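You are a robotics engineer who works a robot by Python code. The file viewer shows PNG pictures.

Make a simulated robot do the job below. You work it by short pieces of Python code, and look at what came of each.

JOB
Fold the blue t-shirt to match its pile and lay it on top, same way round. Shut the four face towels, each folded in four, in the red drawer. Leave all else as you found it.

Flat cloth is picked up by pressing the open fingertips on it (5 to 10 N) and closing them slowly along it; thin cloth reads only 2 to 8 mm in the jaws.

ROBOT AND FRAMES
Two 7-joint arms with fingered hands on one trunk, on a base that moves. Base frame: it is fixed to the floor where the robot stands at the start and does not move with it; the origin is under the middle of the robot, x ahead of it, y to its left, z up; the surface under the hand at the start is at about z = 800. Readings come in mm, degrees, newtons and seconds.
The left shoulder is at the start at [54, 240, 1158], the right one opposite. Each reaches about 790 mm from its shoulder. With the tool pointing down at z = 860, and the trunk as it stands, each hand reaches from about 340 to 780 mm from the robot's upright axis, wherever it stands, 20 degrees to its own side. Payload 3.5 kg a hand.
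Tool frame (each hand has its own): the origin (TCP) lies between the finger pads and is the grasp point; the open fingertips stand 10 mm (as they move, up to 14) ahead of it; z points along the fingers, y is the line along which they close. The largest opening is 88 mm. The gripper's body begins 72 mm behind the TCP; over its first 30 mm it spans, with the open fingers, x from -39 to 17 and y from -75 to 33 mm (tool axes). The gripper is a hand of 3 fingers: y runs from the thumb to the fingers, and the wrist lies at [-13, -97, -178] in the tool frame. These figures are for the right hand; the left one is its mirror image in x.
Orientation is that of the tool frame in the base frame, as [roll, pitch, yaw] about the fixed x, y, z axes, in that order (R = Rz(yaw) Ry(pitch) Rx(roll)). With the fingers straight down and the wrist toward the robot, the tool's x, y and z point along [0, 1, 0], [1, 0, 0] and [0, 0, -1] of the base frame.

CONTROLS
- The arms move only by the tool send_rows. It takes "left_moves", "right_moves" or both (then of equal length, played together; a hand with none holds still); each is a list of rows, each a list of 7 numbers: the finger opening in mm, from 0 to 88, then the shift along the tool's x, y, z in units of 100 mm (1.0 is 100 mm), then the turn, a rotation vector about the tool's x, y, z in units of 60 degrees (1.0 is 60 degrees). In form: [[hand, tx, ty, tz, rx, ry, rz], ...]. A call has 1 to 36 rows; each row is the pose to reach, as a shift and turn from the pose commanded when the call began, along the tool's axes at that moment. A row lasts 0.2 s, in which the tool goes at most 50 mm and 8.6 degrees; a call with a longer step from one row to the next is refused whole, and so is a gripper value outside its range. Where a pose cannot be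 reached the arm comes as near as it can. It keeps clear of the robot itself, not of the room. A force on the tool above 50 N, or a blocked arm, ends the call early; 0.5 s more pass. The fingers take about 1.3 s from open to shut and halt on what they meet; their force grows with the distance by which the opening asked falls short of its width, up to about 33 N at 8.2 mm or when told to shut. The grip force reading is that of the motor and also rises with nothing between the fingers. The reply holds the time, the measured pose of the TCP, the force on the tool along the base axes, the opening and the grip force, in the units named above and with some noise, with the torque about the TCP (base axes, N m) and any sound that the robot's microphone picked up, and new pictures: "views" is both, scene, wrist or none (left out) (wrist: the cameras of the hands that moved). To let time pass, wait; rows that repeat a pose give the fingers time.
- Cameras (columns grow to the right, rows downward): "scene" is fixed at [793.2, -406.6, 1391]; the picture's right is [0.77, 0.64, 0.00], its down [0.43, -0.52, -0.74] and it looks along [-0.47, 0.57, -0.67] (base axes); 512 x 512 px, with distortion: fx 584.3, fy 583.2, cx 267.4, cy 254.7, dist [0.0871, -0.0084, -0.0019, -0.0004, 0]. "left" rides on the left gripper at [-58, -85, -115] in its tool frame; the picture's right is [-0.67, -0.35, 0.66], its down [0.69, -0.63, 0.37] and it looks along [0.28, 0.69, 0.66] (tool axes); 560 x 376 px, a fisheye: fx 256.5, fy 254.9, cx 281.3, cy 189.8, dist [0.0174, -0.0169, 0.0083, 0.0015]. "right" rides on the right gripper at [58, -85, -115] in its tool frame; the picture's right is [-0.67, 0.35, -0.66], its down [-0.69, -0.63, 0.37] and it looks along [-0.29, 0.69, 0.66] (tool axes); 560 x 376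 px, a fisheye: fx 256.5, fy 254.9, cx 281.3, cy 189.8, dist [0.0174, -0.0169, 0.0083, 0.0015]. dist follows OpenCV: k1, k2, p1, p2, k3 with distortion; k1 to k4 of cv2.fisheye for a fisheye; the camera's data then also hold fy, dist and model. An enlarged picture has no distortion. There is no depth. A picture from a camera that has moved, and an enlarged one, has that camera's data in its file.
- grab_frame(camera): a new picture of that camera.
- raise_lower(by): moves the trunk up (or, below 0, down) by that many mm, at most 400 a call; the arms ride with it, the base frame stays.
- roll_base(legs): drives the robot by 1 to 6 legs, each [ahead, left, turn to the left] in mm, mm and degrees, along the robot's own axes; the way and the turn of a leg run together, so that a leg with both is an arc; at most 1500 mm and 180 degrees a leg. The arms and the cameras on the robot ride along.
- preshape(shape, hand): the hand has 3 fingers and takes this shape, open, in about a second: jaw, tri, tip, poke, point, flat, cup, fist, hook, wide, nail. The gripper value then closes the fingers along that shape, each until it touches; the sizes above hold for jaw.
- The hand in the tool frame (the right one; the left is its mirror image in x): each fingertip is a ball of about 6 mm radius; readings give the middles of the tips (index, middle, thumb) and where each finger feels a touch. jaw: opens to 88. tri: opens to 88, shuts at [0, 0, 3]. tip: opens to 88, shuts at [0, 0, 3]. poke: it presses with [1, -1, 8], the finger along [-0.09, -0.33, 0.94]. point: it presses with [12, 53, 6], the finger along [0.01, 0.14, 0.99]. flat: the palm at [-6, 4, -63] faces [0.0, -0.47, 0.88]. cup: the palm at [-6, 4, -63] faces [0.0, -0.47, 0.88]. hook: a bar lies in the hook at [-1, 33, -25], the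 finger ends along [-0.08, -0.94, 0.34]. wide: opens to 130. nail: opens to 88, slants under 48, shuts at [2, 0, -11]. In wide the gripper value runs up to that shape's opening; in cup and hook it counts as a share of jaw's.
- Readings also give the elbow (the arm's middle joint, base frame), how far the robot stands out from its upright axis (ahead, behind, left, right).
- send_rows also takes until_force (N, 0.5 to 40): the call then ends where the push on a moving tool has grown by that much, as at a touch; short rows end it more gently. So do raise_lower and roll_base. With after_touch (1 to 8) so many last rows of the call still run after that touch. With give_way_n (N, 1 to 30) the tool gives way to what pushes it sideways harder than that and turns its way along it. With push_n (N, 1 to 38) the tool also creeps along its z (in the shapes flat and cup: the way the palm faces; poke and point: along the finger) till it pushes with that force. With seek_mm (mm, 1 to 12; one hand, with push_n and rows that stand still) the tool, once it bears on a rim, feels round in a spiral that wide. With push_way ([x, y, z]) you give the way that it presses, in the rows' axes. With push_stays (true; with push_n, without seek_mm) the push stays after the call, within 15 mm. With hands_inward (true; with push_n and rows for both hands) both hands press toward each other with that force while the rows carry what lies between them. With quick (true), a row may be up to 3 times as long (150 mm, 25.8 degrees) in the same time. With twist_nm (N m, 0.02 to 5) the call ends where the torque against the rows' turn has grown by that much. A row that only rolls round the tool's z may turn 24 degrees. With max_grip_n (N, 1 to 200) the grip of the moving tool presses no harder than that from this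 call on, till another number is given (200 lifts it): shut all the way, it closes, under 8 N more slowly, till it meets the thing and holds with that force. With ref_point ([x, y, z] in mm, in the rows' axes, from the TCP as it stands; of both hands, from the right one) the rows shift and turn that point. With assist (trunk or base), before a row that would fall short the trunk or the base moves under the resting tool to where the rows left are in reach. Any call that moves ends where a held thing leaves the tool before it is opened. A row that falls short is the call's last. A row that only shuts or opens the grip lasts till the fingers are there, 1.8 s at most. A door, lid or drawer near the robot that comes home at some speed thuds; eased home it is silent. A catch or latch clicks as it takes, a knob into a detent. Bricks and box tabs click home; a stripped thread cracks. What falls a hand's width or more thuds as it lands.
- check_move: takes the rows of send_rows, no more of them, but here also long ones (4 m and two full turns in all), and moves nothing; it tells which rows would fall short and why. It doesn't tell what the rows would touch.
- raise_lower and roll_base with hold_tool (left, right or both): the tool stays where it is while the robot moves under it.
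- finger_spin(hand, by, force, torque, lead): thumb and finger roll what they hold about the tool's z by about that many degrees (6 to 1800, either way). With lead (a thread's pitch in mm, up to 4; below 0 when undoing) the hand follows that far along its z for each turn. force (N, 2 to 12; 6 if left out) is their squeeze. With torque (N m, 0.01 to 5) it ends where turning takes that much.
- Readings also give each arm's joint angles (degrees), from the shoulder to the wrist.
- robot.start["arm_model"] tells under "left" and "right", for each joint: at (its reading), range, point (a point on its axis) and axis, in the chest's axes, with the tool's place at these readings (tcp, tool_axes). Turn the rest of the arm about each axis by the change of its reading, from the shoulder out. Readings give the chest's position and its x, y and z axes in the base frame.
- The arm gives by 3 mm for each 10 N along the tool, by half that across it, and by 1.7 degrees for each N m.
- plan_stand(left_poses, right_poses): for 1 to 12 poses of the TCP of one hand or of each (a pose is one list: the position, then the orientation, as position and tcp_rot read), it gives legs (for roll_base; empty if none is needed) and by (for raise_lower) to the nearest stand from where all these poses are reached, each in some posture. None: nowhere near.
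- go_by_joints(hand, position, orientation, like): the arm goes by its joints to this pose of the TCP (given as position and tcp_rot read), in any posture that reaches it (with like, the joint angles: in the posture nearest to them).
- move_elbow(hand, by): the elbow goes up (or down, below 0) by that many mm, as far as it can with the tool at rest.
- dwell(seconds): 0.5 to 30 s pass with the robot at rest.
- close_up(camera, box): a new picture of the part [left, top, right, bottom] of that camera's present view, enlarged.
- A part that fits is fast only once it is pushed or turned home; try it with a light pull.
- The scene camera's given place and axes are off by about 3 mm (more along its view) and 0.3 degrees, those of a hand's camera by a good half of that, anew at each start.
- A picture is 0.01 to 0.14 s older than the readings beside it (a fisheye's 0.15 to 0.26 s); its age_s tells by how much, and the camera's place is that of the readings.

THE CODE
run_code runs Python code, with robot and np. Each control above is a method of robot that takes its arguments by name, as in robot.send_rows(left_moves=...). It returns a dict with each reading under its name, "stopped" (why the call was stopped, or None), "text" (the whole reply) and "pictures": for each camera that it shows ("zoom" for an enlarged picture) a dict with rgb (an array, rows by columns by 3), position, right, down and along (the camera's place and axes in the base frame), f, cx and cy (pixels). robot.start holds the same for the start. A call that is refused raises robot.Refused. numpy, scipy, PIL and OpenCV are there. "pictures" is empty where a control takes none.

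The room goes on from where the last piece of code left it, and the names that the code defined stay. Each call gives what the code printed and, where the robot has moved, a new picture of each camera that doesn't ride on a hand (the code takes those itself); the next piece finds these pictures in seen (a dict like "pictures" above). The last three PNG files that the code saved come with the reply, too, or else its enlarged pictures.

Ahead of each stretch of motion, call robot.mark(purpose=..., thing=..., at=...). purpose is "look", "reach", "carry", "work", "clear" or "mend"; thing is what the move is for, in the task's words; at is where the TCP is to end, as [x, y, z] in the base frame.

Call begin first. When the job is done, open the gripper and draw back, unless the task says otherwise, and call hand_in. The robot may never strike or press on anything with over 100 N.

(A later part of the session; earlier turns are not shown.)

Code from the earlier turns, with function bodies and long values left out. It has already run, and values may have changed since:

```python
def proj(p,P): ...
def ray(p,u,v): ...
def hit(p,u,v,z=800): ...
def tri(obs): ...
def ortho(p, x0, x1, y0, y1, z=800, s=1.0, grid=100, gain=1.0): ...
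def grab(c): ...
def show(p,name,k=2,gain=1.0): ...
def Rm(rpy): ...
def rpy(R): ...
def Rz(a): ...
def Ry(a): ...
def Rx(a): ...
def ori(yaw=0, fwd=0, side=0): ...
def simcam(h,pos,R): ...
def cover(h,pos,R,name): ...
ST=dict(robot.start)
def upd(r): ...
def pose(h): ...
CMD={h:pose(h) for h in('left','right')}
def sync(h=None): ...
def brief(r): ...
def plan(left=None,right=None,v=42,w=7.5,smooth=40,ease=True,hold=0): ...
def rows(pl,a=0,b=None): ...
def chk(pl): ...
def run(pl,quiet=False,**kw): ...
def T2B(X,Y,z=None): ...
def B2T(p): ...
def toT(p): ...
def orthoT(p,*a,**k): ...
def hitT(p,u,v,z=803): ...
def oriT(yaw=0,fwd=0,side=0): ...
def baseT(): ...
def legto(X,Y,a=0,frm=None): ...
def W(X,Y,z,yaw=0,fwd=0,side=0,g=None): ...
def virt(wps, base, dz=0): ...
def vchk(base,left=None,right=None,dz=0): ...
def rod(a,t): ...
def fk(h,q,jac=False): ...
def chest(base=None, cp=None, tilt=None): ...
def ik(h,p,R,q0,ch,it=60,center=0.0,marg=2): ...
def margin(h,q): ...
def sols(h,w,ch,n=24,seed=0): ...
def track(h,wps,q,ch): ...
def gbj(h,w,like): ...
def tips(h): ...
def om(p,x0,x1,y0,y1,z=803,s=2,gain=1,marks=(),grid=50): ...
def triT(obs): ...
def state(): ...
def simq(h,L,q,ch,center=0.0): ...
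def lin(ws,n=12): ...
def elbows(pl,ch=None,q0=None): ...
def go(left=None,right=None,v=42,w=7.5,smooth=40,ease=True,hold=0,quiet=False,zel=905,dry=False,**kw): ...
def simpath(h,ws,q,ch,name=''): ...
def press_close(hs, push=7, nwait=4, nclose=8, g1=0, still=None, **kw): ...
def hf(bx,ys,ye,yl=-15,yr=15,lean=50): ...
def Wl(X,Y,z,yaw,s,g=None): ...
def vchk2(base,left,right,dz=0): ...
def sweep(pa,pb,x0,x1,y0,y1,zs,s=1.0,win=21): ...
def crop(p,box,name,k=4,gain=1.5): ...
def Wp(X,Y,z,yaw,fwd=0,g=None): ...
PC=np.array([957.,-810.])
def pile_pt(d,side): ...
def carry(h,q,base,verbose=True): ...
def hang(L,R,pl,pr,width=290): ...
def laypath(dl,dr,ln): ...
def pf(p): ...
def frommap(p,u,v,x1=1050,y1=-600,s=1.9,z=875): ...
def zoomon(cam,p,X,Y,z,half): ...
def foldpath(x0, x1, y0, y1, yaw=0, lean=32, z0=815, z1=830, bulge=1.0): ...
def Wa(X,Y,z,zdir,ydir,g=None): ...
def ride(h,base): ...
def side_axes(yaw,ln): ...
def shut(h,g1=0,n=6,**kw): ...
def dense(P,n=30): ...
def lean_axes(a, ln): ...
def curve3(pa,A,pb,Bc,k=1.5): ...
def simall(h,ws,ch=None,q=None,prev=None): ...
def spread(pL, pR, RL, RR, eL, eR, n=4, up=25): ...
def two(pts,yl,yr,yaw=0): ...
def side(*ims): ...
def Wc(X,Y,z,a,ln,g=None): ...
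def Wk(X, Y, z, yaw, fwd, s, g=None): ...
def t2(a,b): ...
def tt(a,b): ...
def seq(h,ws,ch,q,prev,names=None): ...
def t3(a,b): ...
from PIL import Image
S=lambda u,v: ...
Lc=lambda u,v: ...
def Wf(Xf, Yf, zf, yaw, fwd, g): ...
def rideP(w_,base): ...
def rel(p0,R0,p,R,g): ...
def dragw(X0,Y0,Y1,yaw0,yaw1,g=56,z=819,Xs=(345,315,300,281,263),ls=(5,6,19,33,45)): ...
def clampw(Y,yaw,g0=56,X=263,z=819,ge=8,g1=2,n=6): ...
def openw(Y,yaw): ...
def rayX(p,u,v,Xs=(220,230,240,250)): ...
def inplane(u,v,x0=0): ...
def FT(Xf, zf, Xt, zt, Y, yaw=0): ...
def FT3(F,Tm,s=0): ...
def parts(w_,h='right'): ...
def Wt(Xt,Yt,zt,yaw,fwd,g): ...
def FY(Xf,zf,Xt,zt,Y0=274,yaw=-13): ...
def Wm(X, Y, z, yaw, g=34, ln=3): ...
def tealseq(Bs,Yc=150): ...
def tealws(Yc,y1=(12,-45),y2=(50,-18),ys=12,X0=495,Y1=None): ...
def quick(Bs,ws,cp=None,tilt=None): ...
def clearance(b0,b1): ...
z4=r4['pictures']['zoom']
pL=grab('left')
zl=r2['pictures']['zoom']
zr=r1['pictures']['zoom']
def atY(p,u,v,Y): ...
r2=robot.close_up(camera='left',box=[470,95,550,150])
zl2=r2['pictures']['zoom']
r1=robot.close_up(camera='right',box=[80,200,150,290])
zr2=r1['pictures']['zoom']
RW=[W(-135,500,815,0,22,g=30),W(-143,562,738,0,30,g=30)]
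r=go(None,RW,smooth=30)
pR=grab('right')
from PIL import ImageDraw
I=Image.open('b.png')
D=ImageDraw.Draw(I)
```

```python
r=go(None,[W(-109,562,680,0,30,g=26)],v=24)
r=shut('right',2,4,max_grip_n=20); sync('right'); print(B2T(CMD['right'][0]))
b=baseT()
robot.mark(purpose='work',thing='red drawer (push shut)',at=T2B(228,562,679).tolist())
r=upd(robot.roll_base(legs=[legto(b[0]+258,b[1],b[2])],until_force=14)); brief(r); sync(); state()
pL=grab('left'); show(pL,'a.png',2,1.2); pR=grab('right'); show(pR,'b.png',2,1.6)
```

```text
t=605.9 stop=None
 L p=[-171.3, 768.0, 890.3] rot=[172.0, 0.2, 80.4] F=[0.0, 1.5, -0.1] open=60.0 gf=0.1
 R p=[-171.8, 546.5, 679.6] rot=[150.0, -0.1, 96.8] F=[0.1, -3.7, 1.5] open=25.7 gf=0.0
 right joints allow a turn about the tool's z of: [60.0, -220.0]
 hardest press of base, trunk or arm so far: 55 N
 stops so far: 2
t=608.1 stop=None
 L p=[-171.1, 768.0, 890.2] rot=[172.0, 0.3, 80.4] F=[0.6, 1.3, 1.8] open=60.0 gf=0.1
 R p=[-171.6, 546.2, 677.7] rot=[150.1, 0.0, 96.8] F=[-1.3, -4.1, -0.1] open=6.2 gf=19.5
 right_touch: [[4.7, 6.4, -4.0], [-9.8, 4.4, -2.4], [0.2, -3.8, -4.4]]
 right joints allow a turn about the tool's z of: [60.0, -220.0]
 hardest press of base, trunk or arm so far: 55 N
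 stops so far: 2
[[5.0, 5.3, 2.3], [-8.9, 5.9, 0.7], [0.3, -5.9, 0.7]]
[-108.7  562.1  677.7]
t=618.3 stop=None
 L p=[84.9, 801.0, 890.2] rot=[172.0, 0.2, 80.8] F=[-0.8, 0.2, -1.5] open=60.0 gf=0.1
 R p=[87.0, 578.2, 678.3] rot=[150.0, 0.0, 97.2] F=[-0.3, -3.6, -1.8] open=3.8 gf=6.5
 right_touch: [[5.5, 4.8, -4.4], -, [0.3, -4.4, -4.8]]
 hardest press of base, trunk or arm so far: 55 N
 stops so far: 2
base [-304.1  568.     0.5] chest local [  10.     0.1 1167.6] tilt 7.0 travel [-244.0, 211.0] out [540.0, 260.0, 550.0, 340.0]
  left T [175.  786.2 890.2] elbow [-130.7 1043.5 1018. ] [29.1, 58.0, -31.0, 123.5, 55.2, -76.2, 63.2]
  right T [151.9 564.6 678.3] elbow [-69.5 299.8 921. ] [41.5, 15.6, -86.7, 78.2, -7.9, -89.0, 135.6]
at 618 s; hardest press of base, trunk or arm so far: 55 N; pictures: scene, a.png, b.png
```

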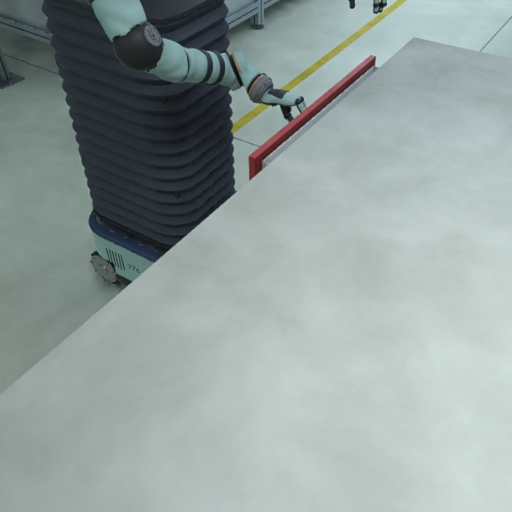

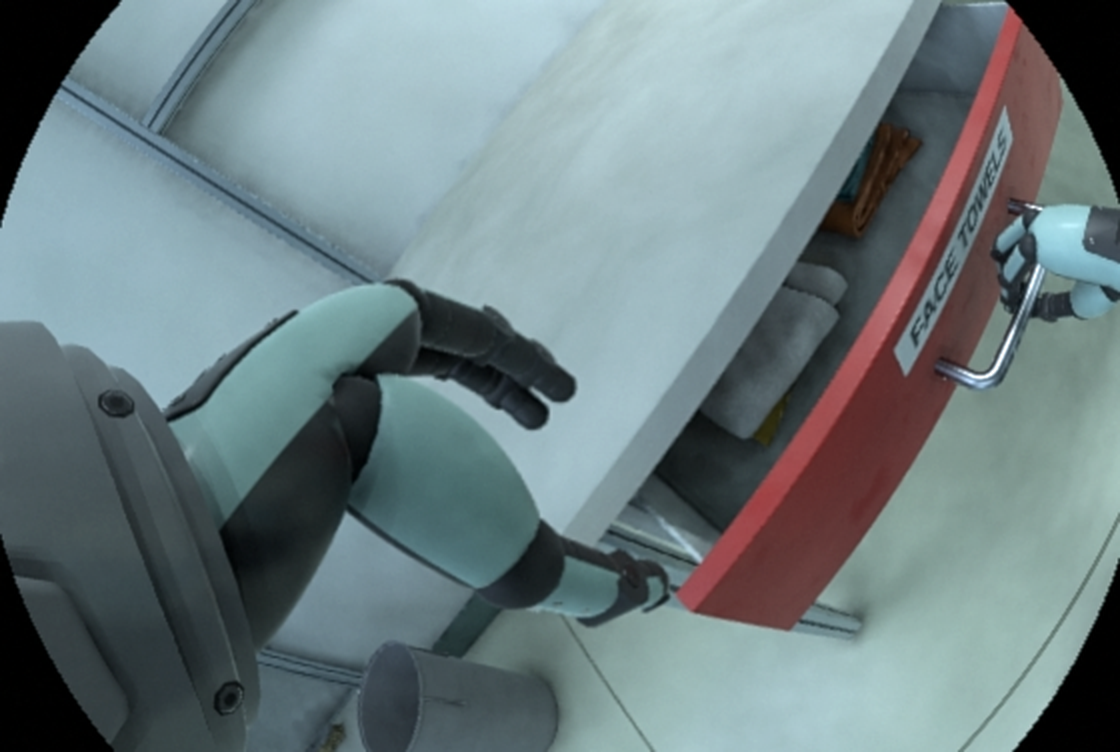

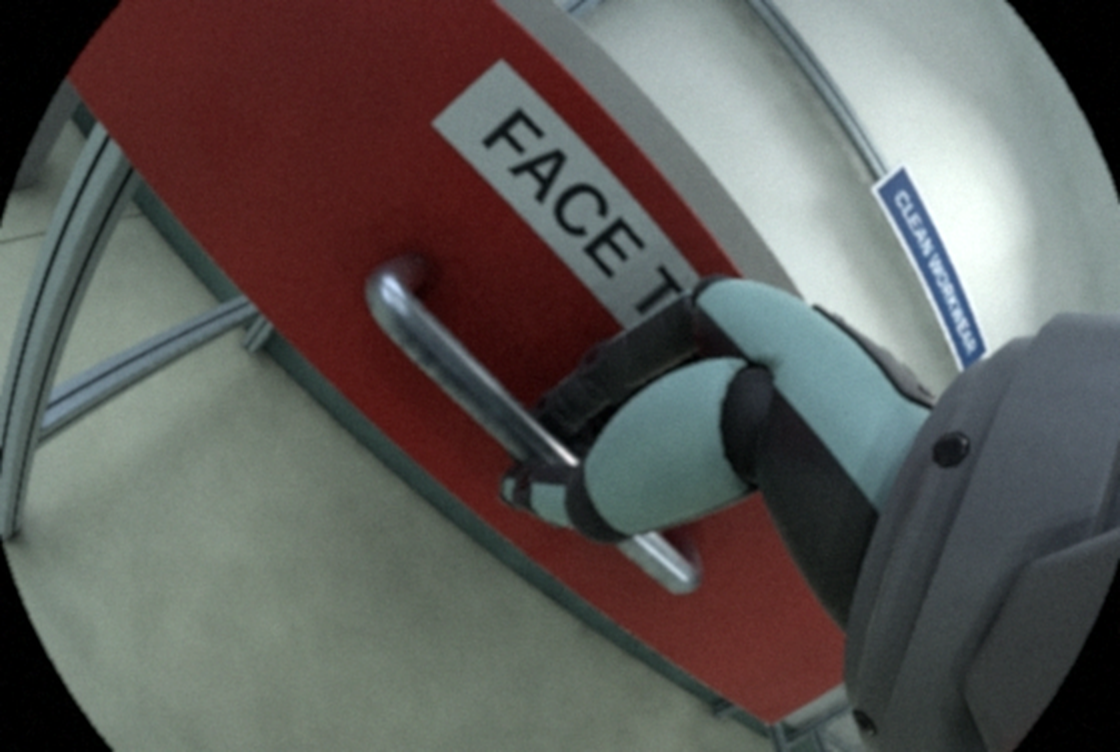

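```python
pp={'right':[W(X,564,678.3,0,30,g=2) for X in (160,172,184,196,206,214,220,224,227,230,233,236)]}
r=run(pp,until_force=10); print(B2T(ST['right_position']))
pL=grab('left'); show(pL,'a.png',2,1.2); pR=grab('right'); show(pR,'b.png',2,1.6)
```

```text
t=622.5 stop=None
 L p=[84.3, 801.6, 890.3] rot=[172.0, 0.2, 80.8] F=[-1.6, -0.8, -1.0] open=60.0 gf=0.2
 R p=[168.1, 587.6, 677.5] rot=[149.9, 0.1, 96.9] F=[-8.3, -2.4, 1.4] open=3.6 gf=5.8
 right_touch: [-, -, [1.2, -7.9, -7.1]]
 right joints allow a turn about the tool's z of: [50.0, -160.0]
 heard: thud
 hardest press of base, trunk or arm so far: 55 N
 stops so far: 2
[233.5 564.8 677.5]
at 622 s; hardest press of base, trunk or arm so far: 55 N; pictures: scene, a.png, b.png
```

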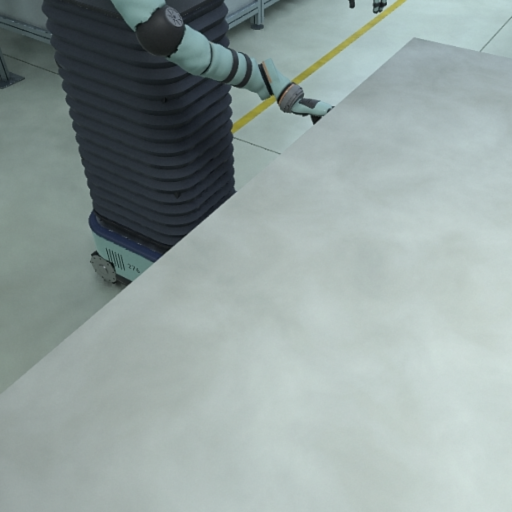

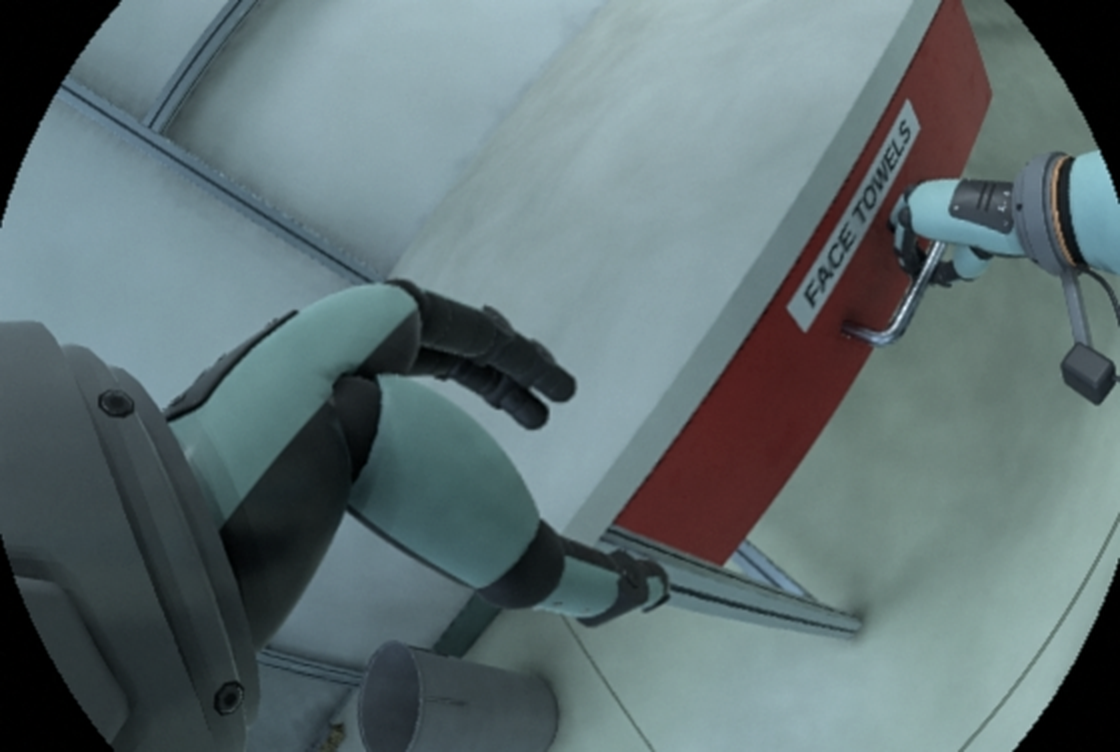

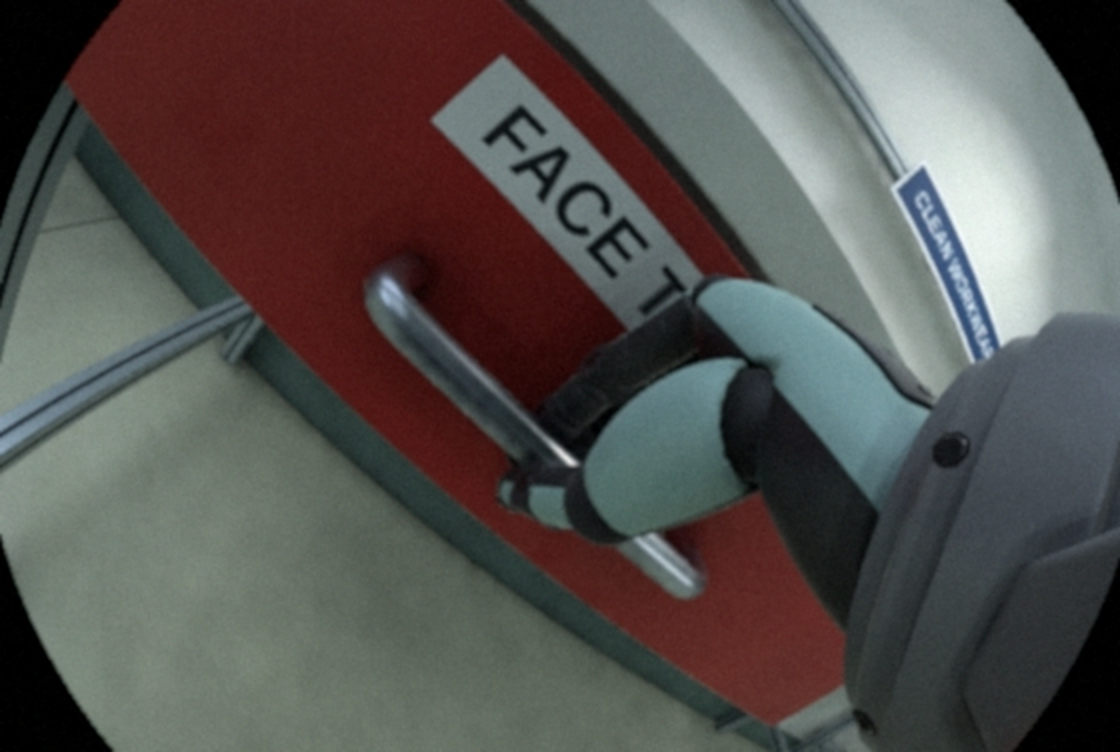

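```python
robot.mark(purpose='clear',thing='red drawer handle',at=T2B(150,530,830).tolist())
L_=[W(229,564,679,0,30,g=14),W(228,564,680,0,30,g=26),W(224,564,686,0,30,g=28),W(210,564,710,0,30,g=28),W(192,562,742,0,29,g=34),W(174,554,778,0,25,g=46),W(158,540,812,0,20,g=58),W(150,530,830,0,17,g=66)]
pp={'right':L_}; print(chk(pp)); r=run(pp); state()
pL=grab('left'); show(pL,'a.png',2,1.2); pR=grab('right'); show(pR,'b.png',2,1.6)
print('pile',B2T(np.array([PC[0],PC[1],830])).round())
for nm,p_ in(('L',pL),('R',pR),('S',grab('scene'))): print(nm,proj(p_,np.array([PC[0],PC[1],840.])))
```

```text
every row is in reach
t=624.6 stop=None
 L p=[84.7, 801.3, 890.1] rot=[172.0, 0.2, 80.8] F=[-1.9, -0.7, -1.3] open=60.0 gf=0.1
 R p=[88.6, 544.1, 830.2] rot=[162.9, -0.2, 96.5] F=[-0.6, -0.1, -0.2] open=64.3 gf=0.0
 right joints allow a turn about the tool's z of: [60.0, -200.0]
 hardest press of base, trunk or arm so far: 55 N
 stops so far: 2
base [-304.1  568.     0.5] chest local [   9.5    0.5 1167.6] tilt 6.9 travel [-244.0, 211.0] out [540.0, 260.0, 550.0, 400.0]
  left T [174.9 786.6 890.1] elbow [-130.7 1043.5 1018. ] [29.1, 57.9, -31.0, 123.5, 55.2, -76.2, 63.1]
  right T [149.6 530.6 830.2] elbow [-45.8 233.7 957. ] [44.4, 29.4, -66.6, 115.2, 26.8, -108.9, 116.0]
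pile [ 859. -913.  830.]
L (np.float64(416.3218074571504), np.float64(-98.3417720608631), np.False_)
R (np.float64(462.2095536125594), np.float64(300.94837900111423), np.True_)
S (np.float64(125444.6983142237), np.float64(-655601.027459377), np.False_)
at 625 s; hardest press of base, trunk or arm so far: 55 N; pictures: scene, a.png, b.png
```

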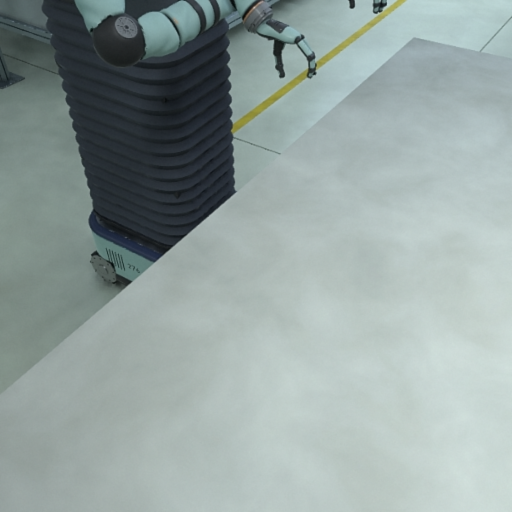

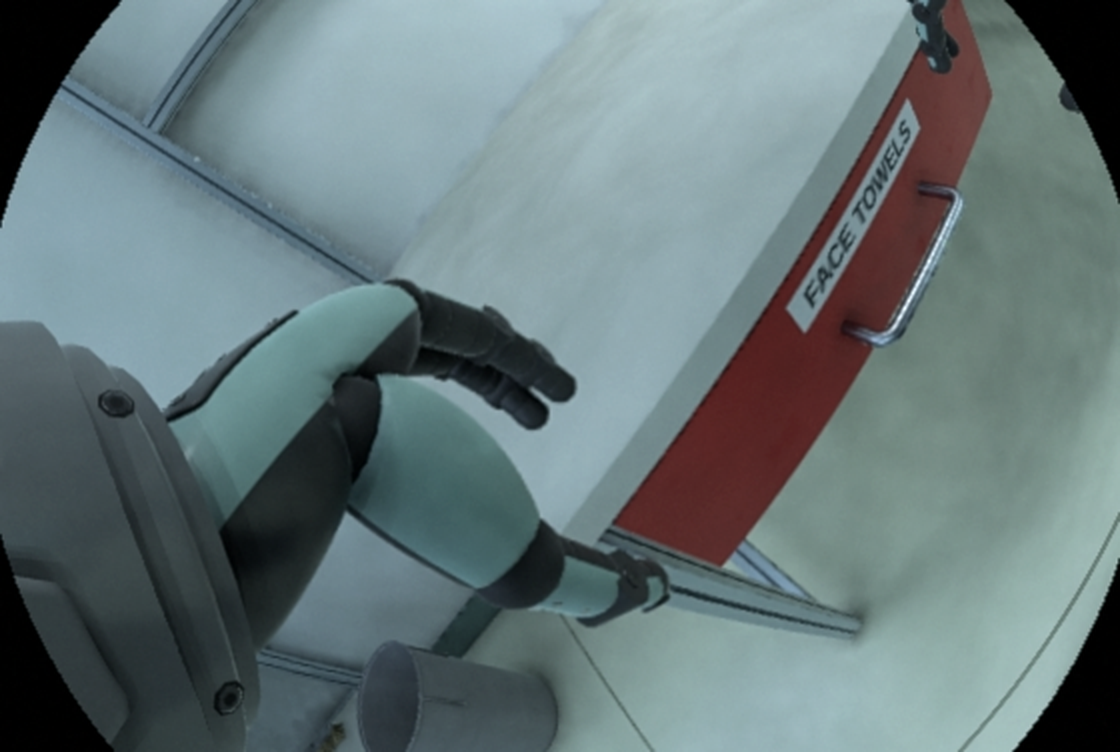

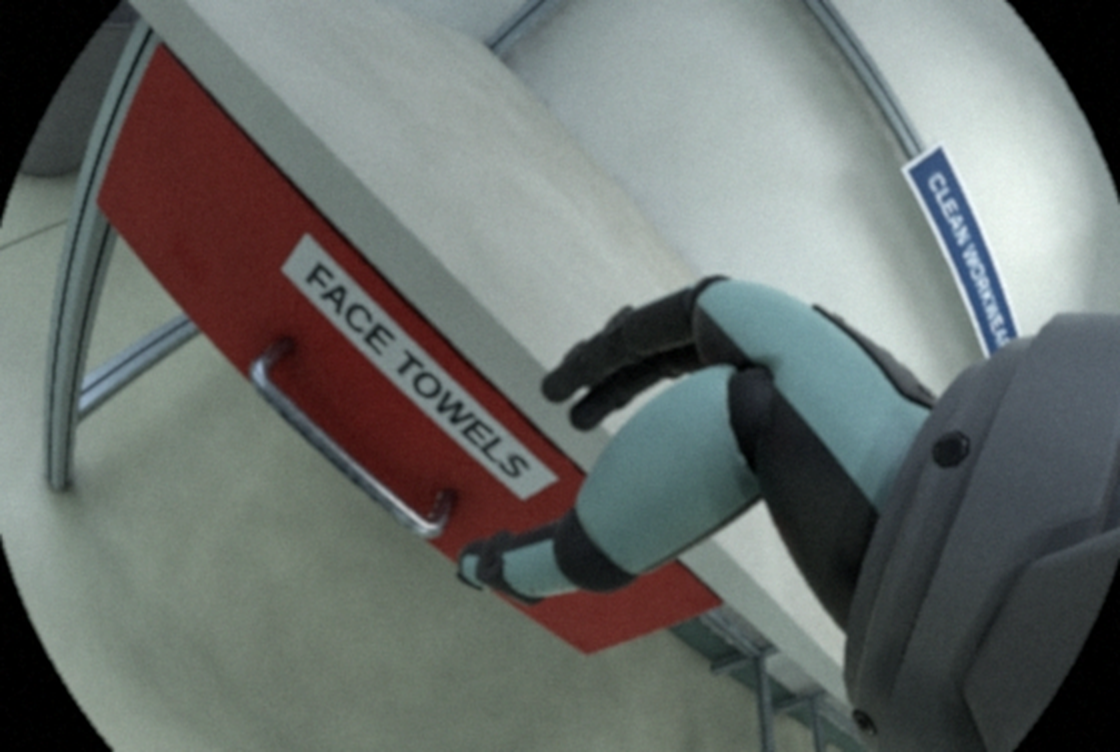

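```python
try:
    r2=robot.close_up(camera='left',box=[300,0,540,24]); show(r2['pictures']['zoom'],'a.png',2,1.0)
except Exception as e: print(e)
r2=robot.close_up(camera='left',box=[290,0,520,300]); show(r2['pictures']['zoom'],'b.png',2,1.2)
```

```text
at 625 s; hardest press of base, trunk or arm so far: 55 N; pictures: a.png, b.png
```

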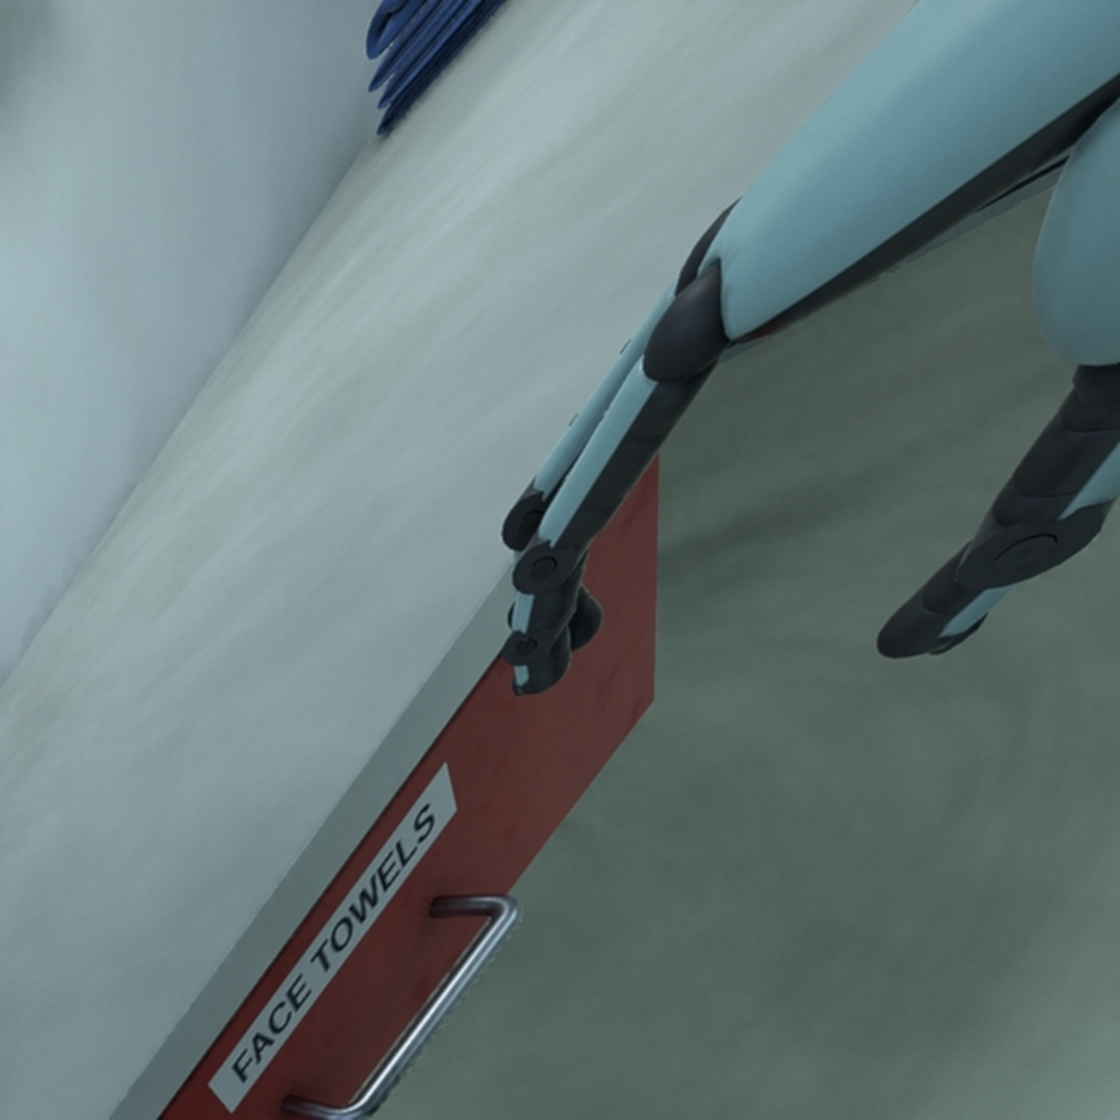

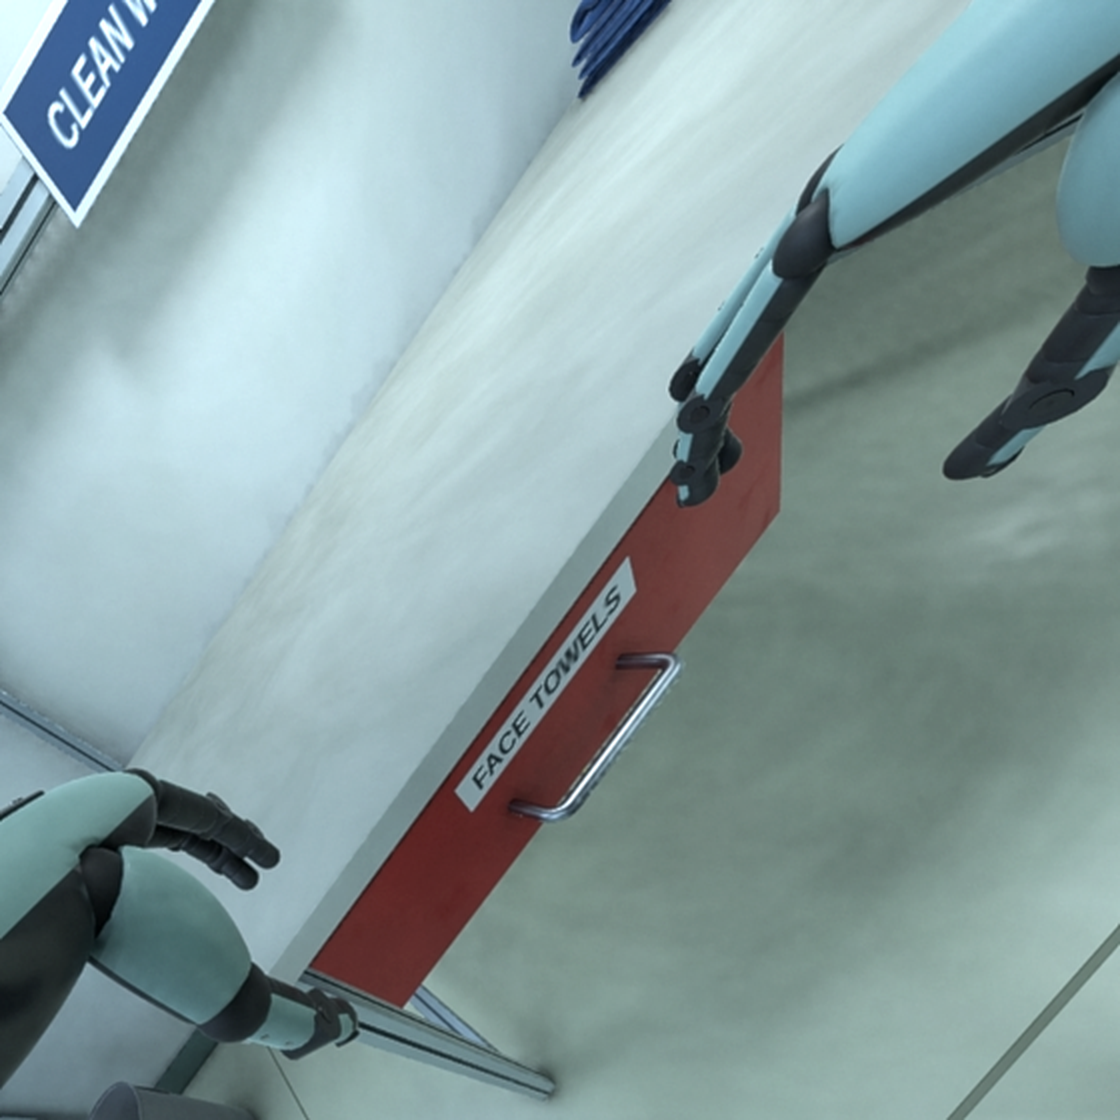

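Request:
hand_in()

```text
Handed in.
```

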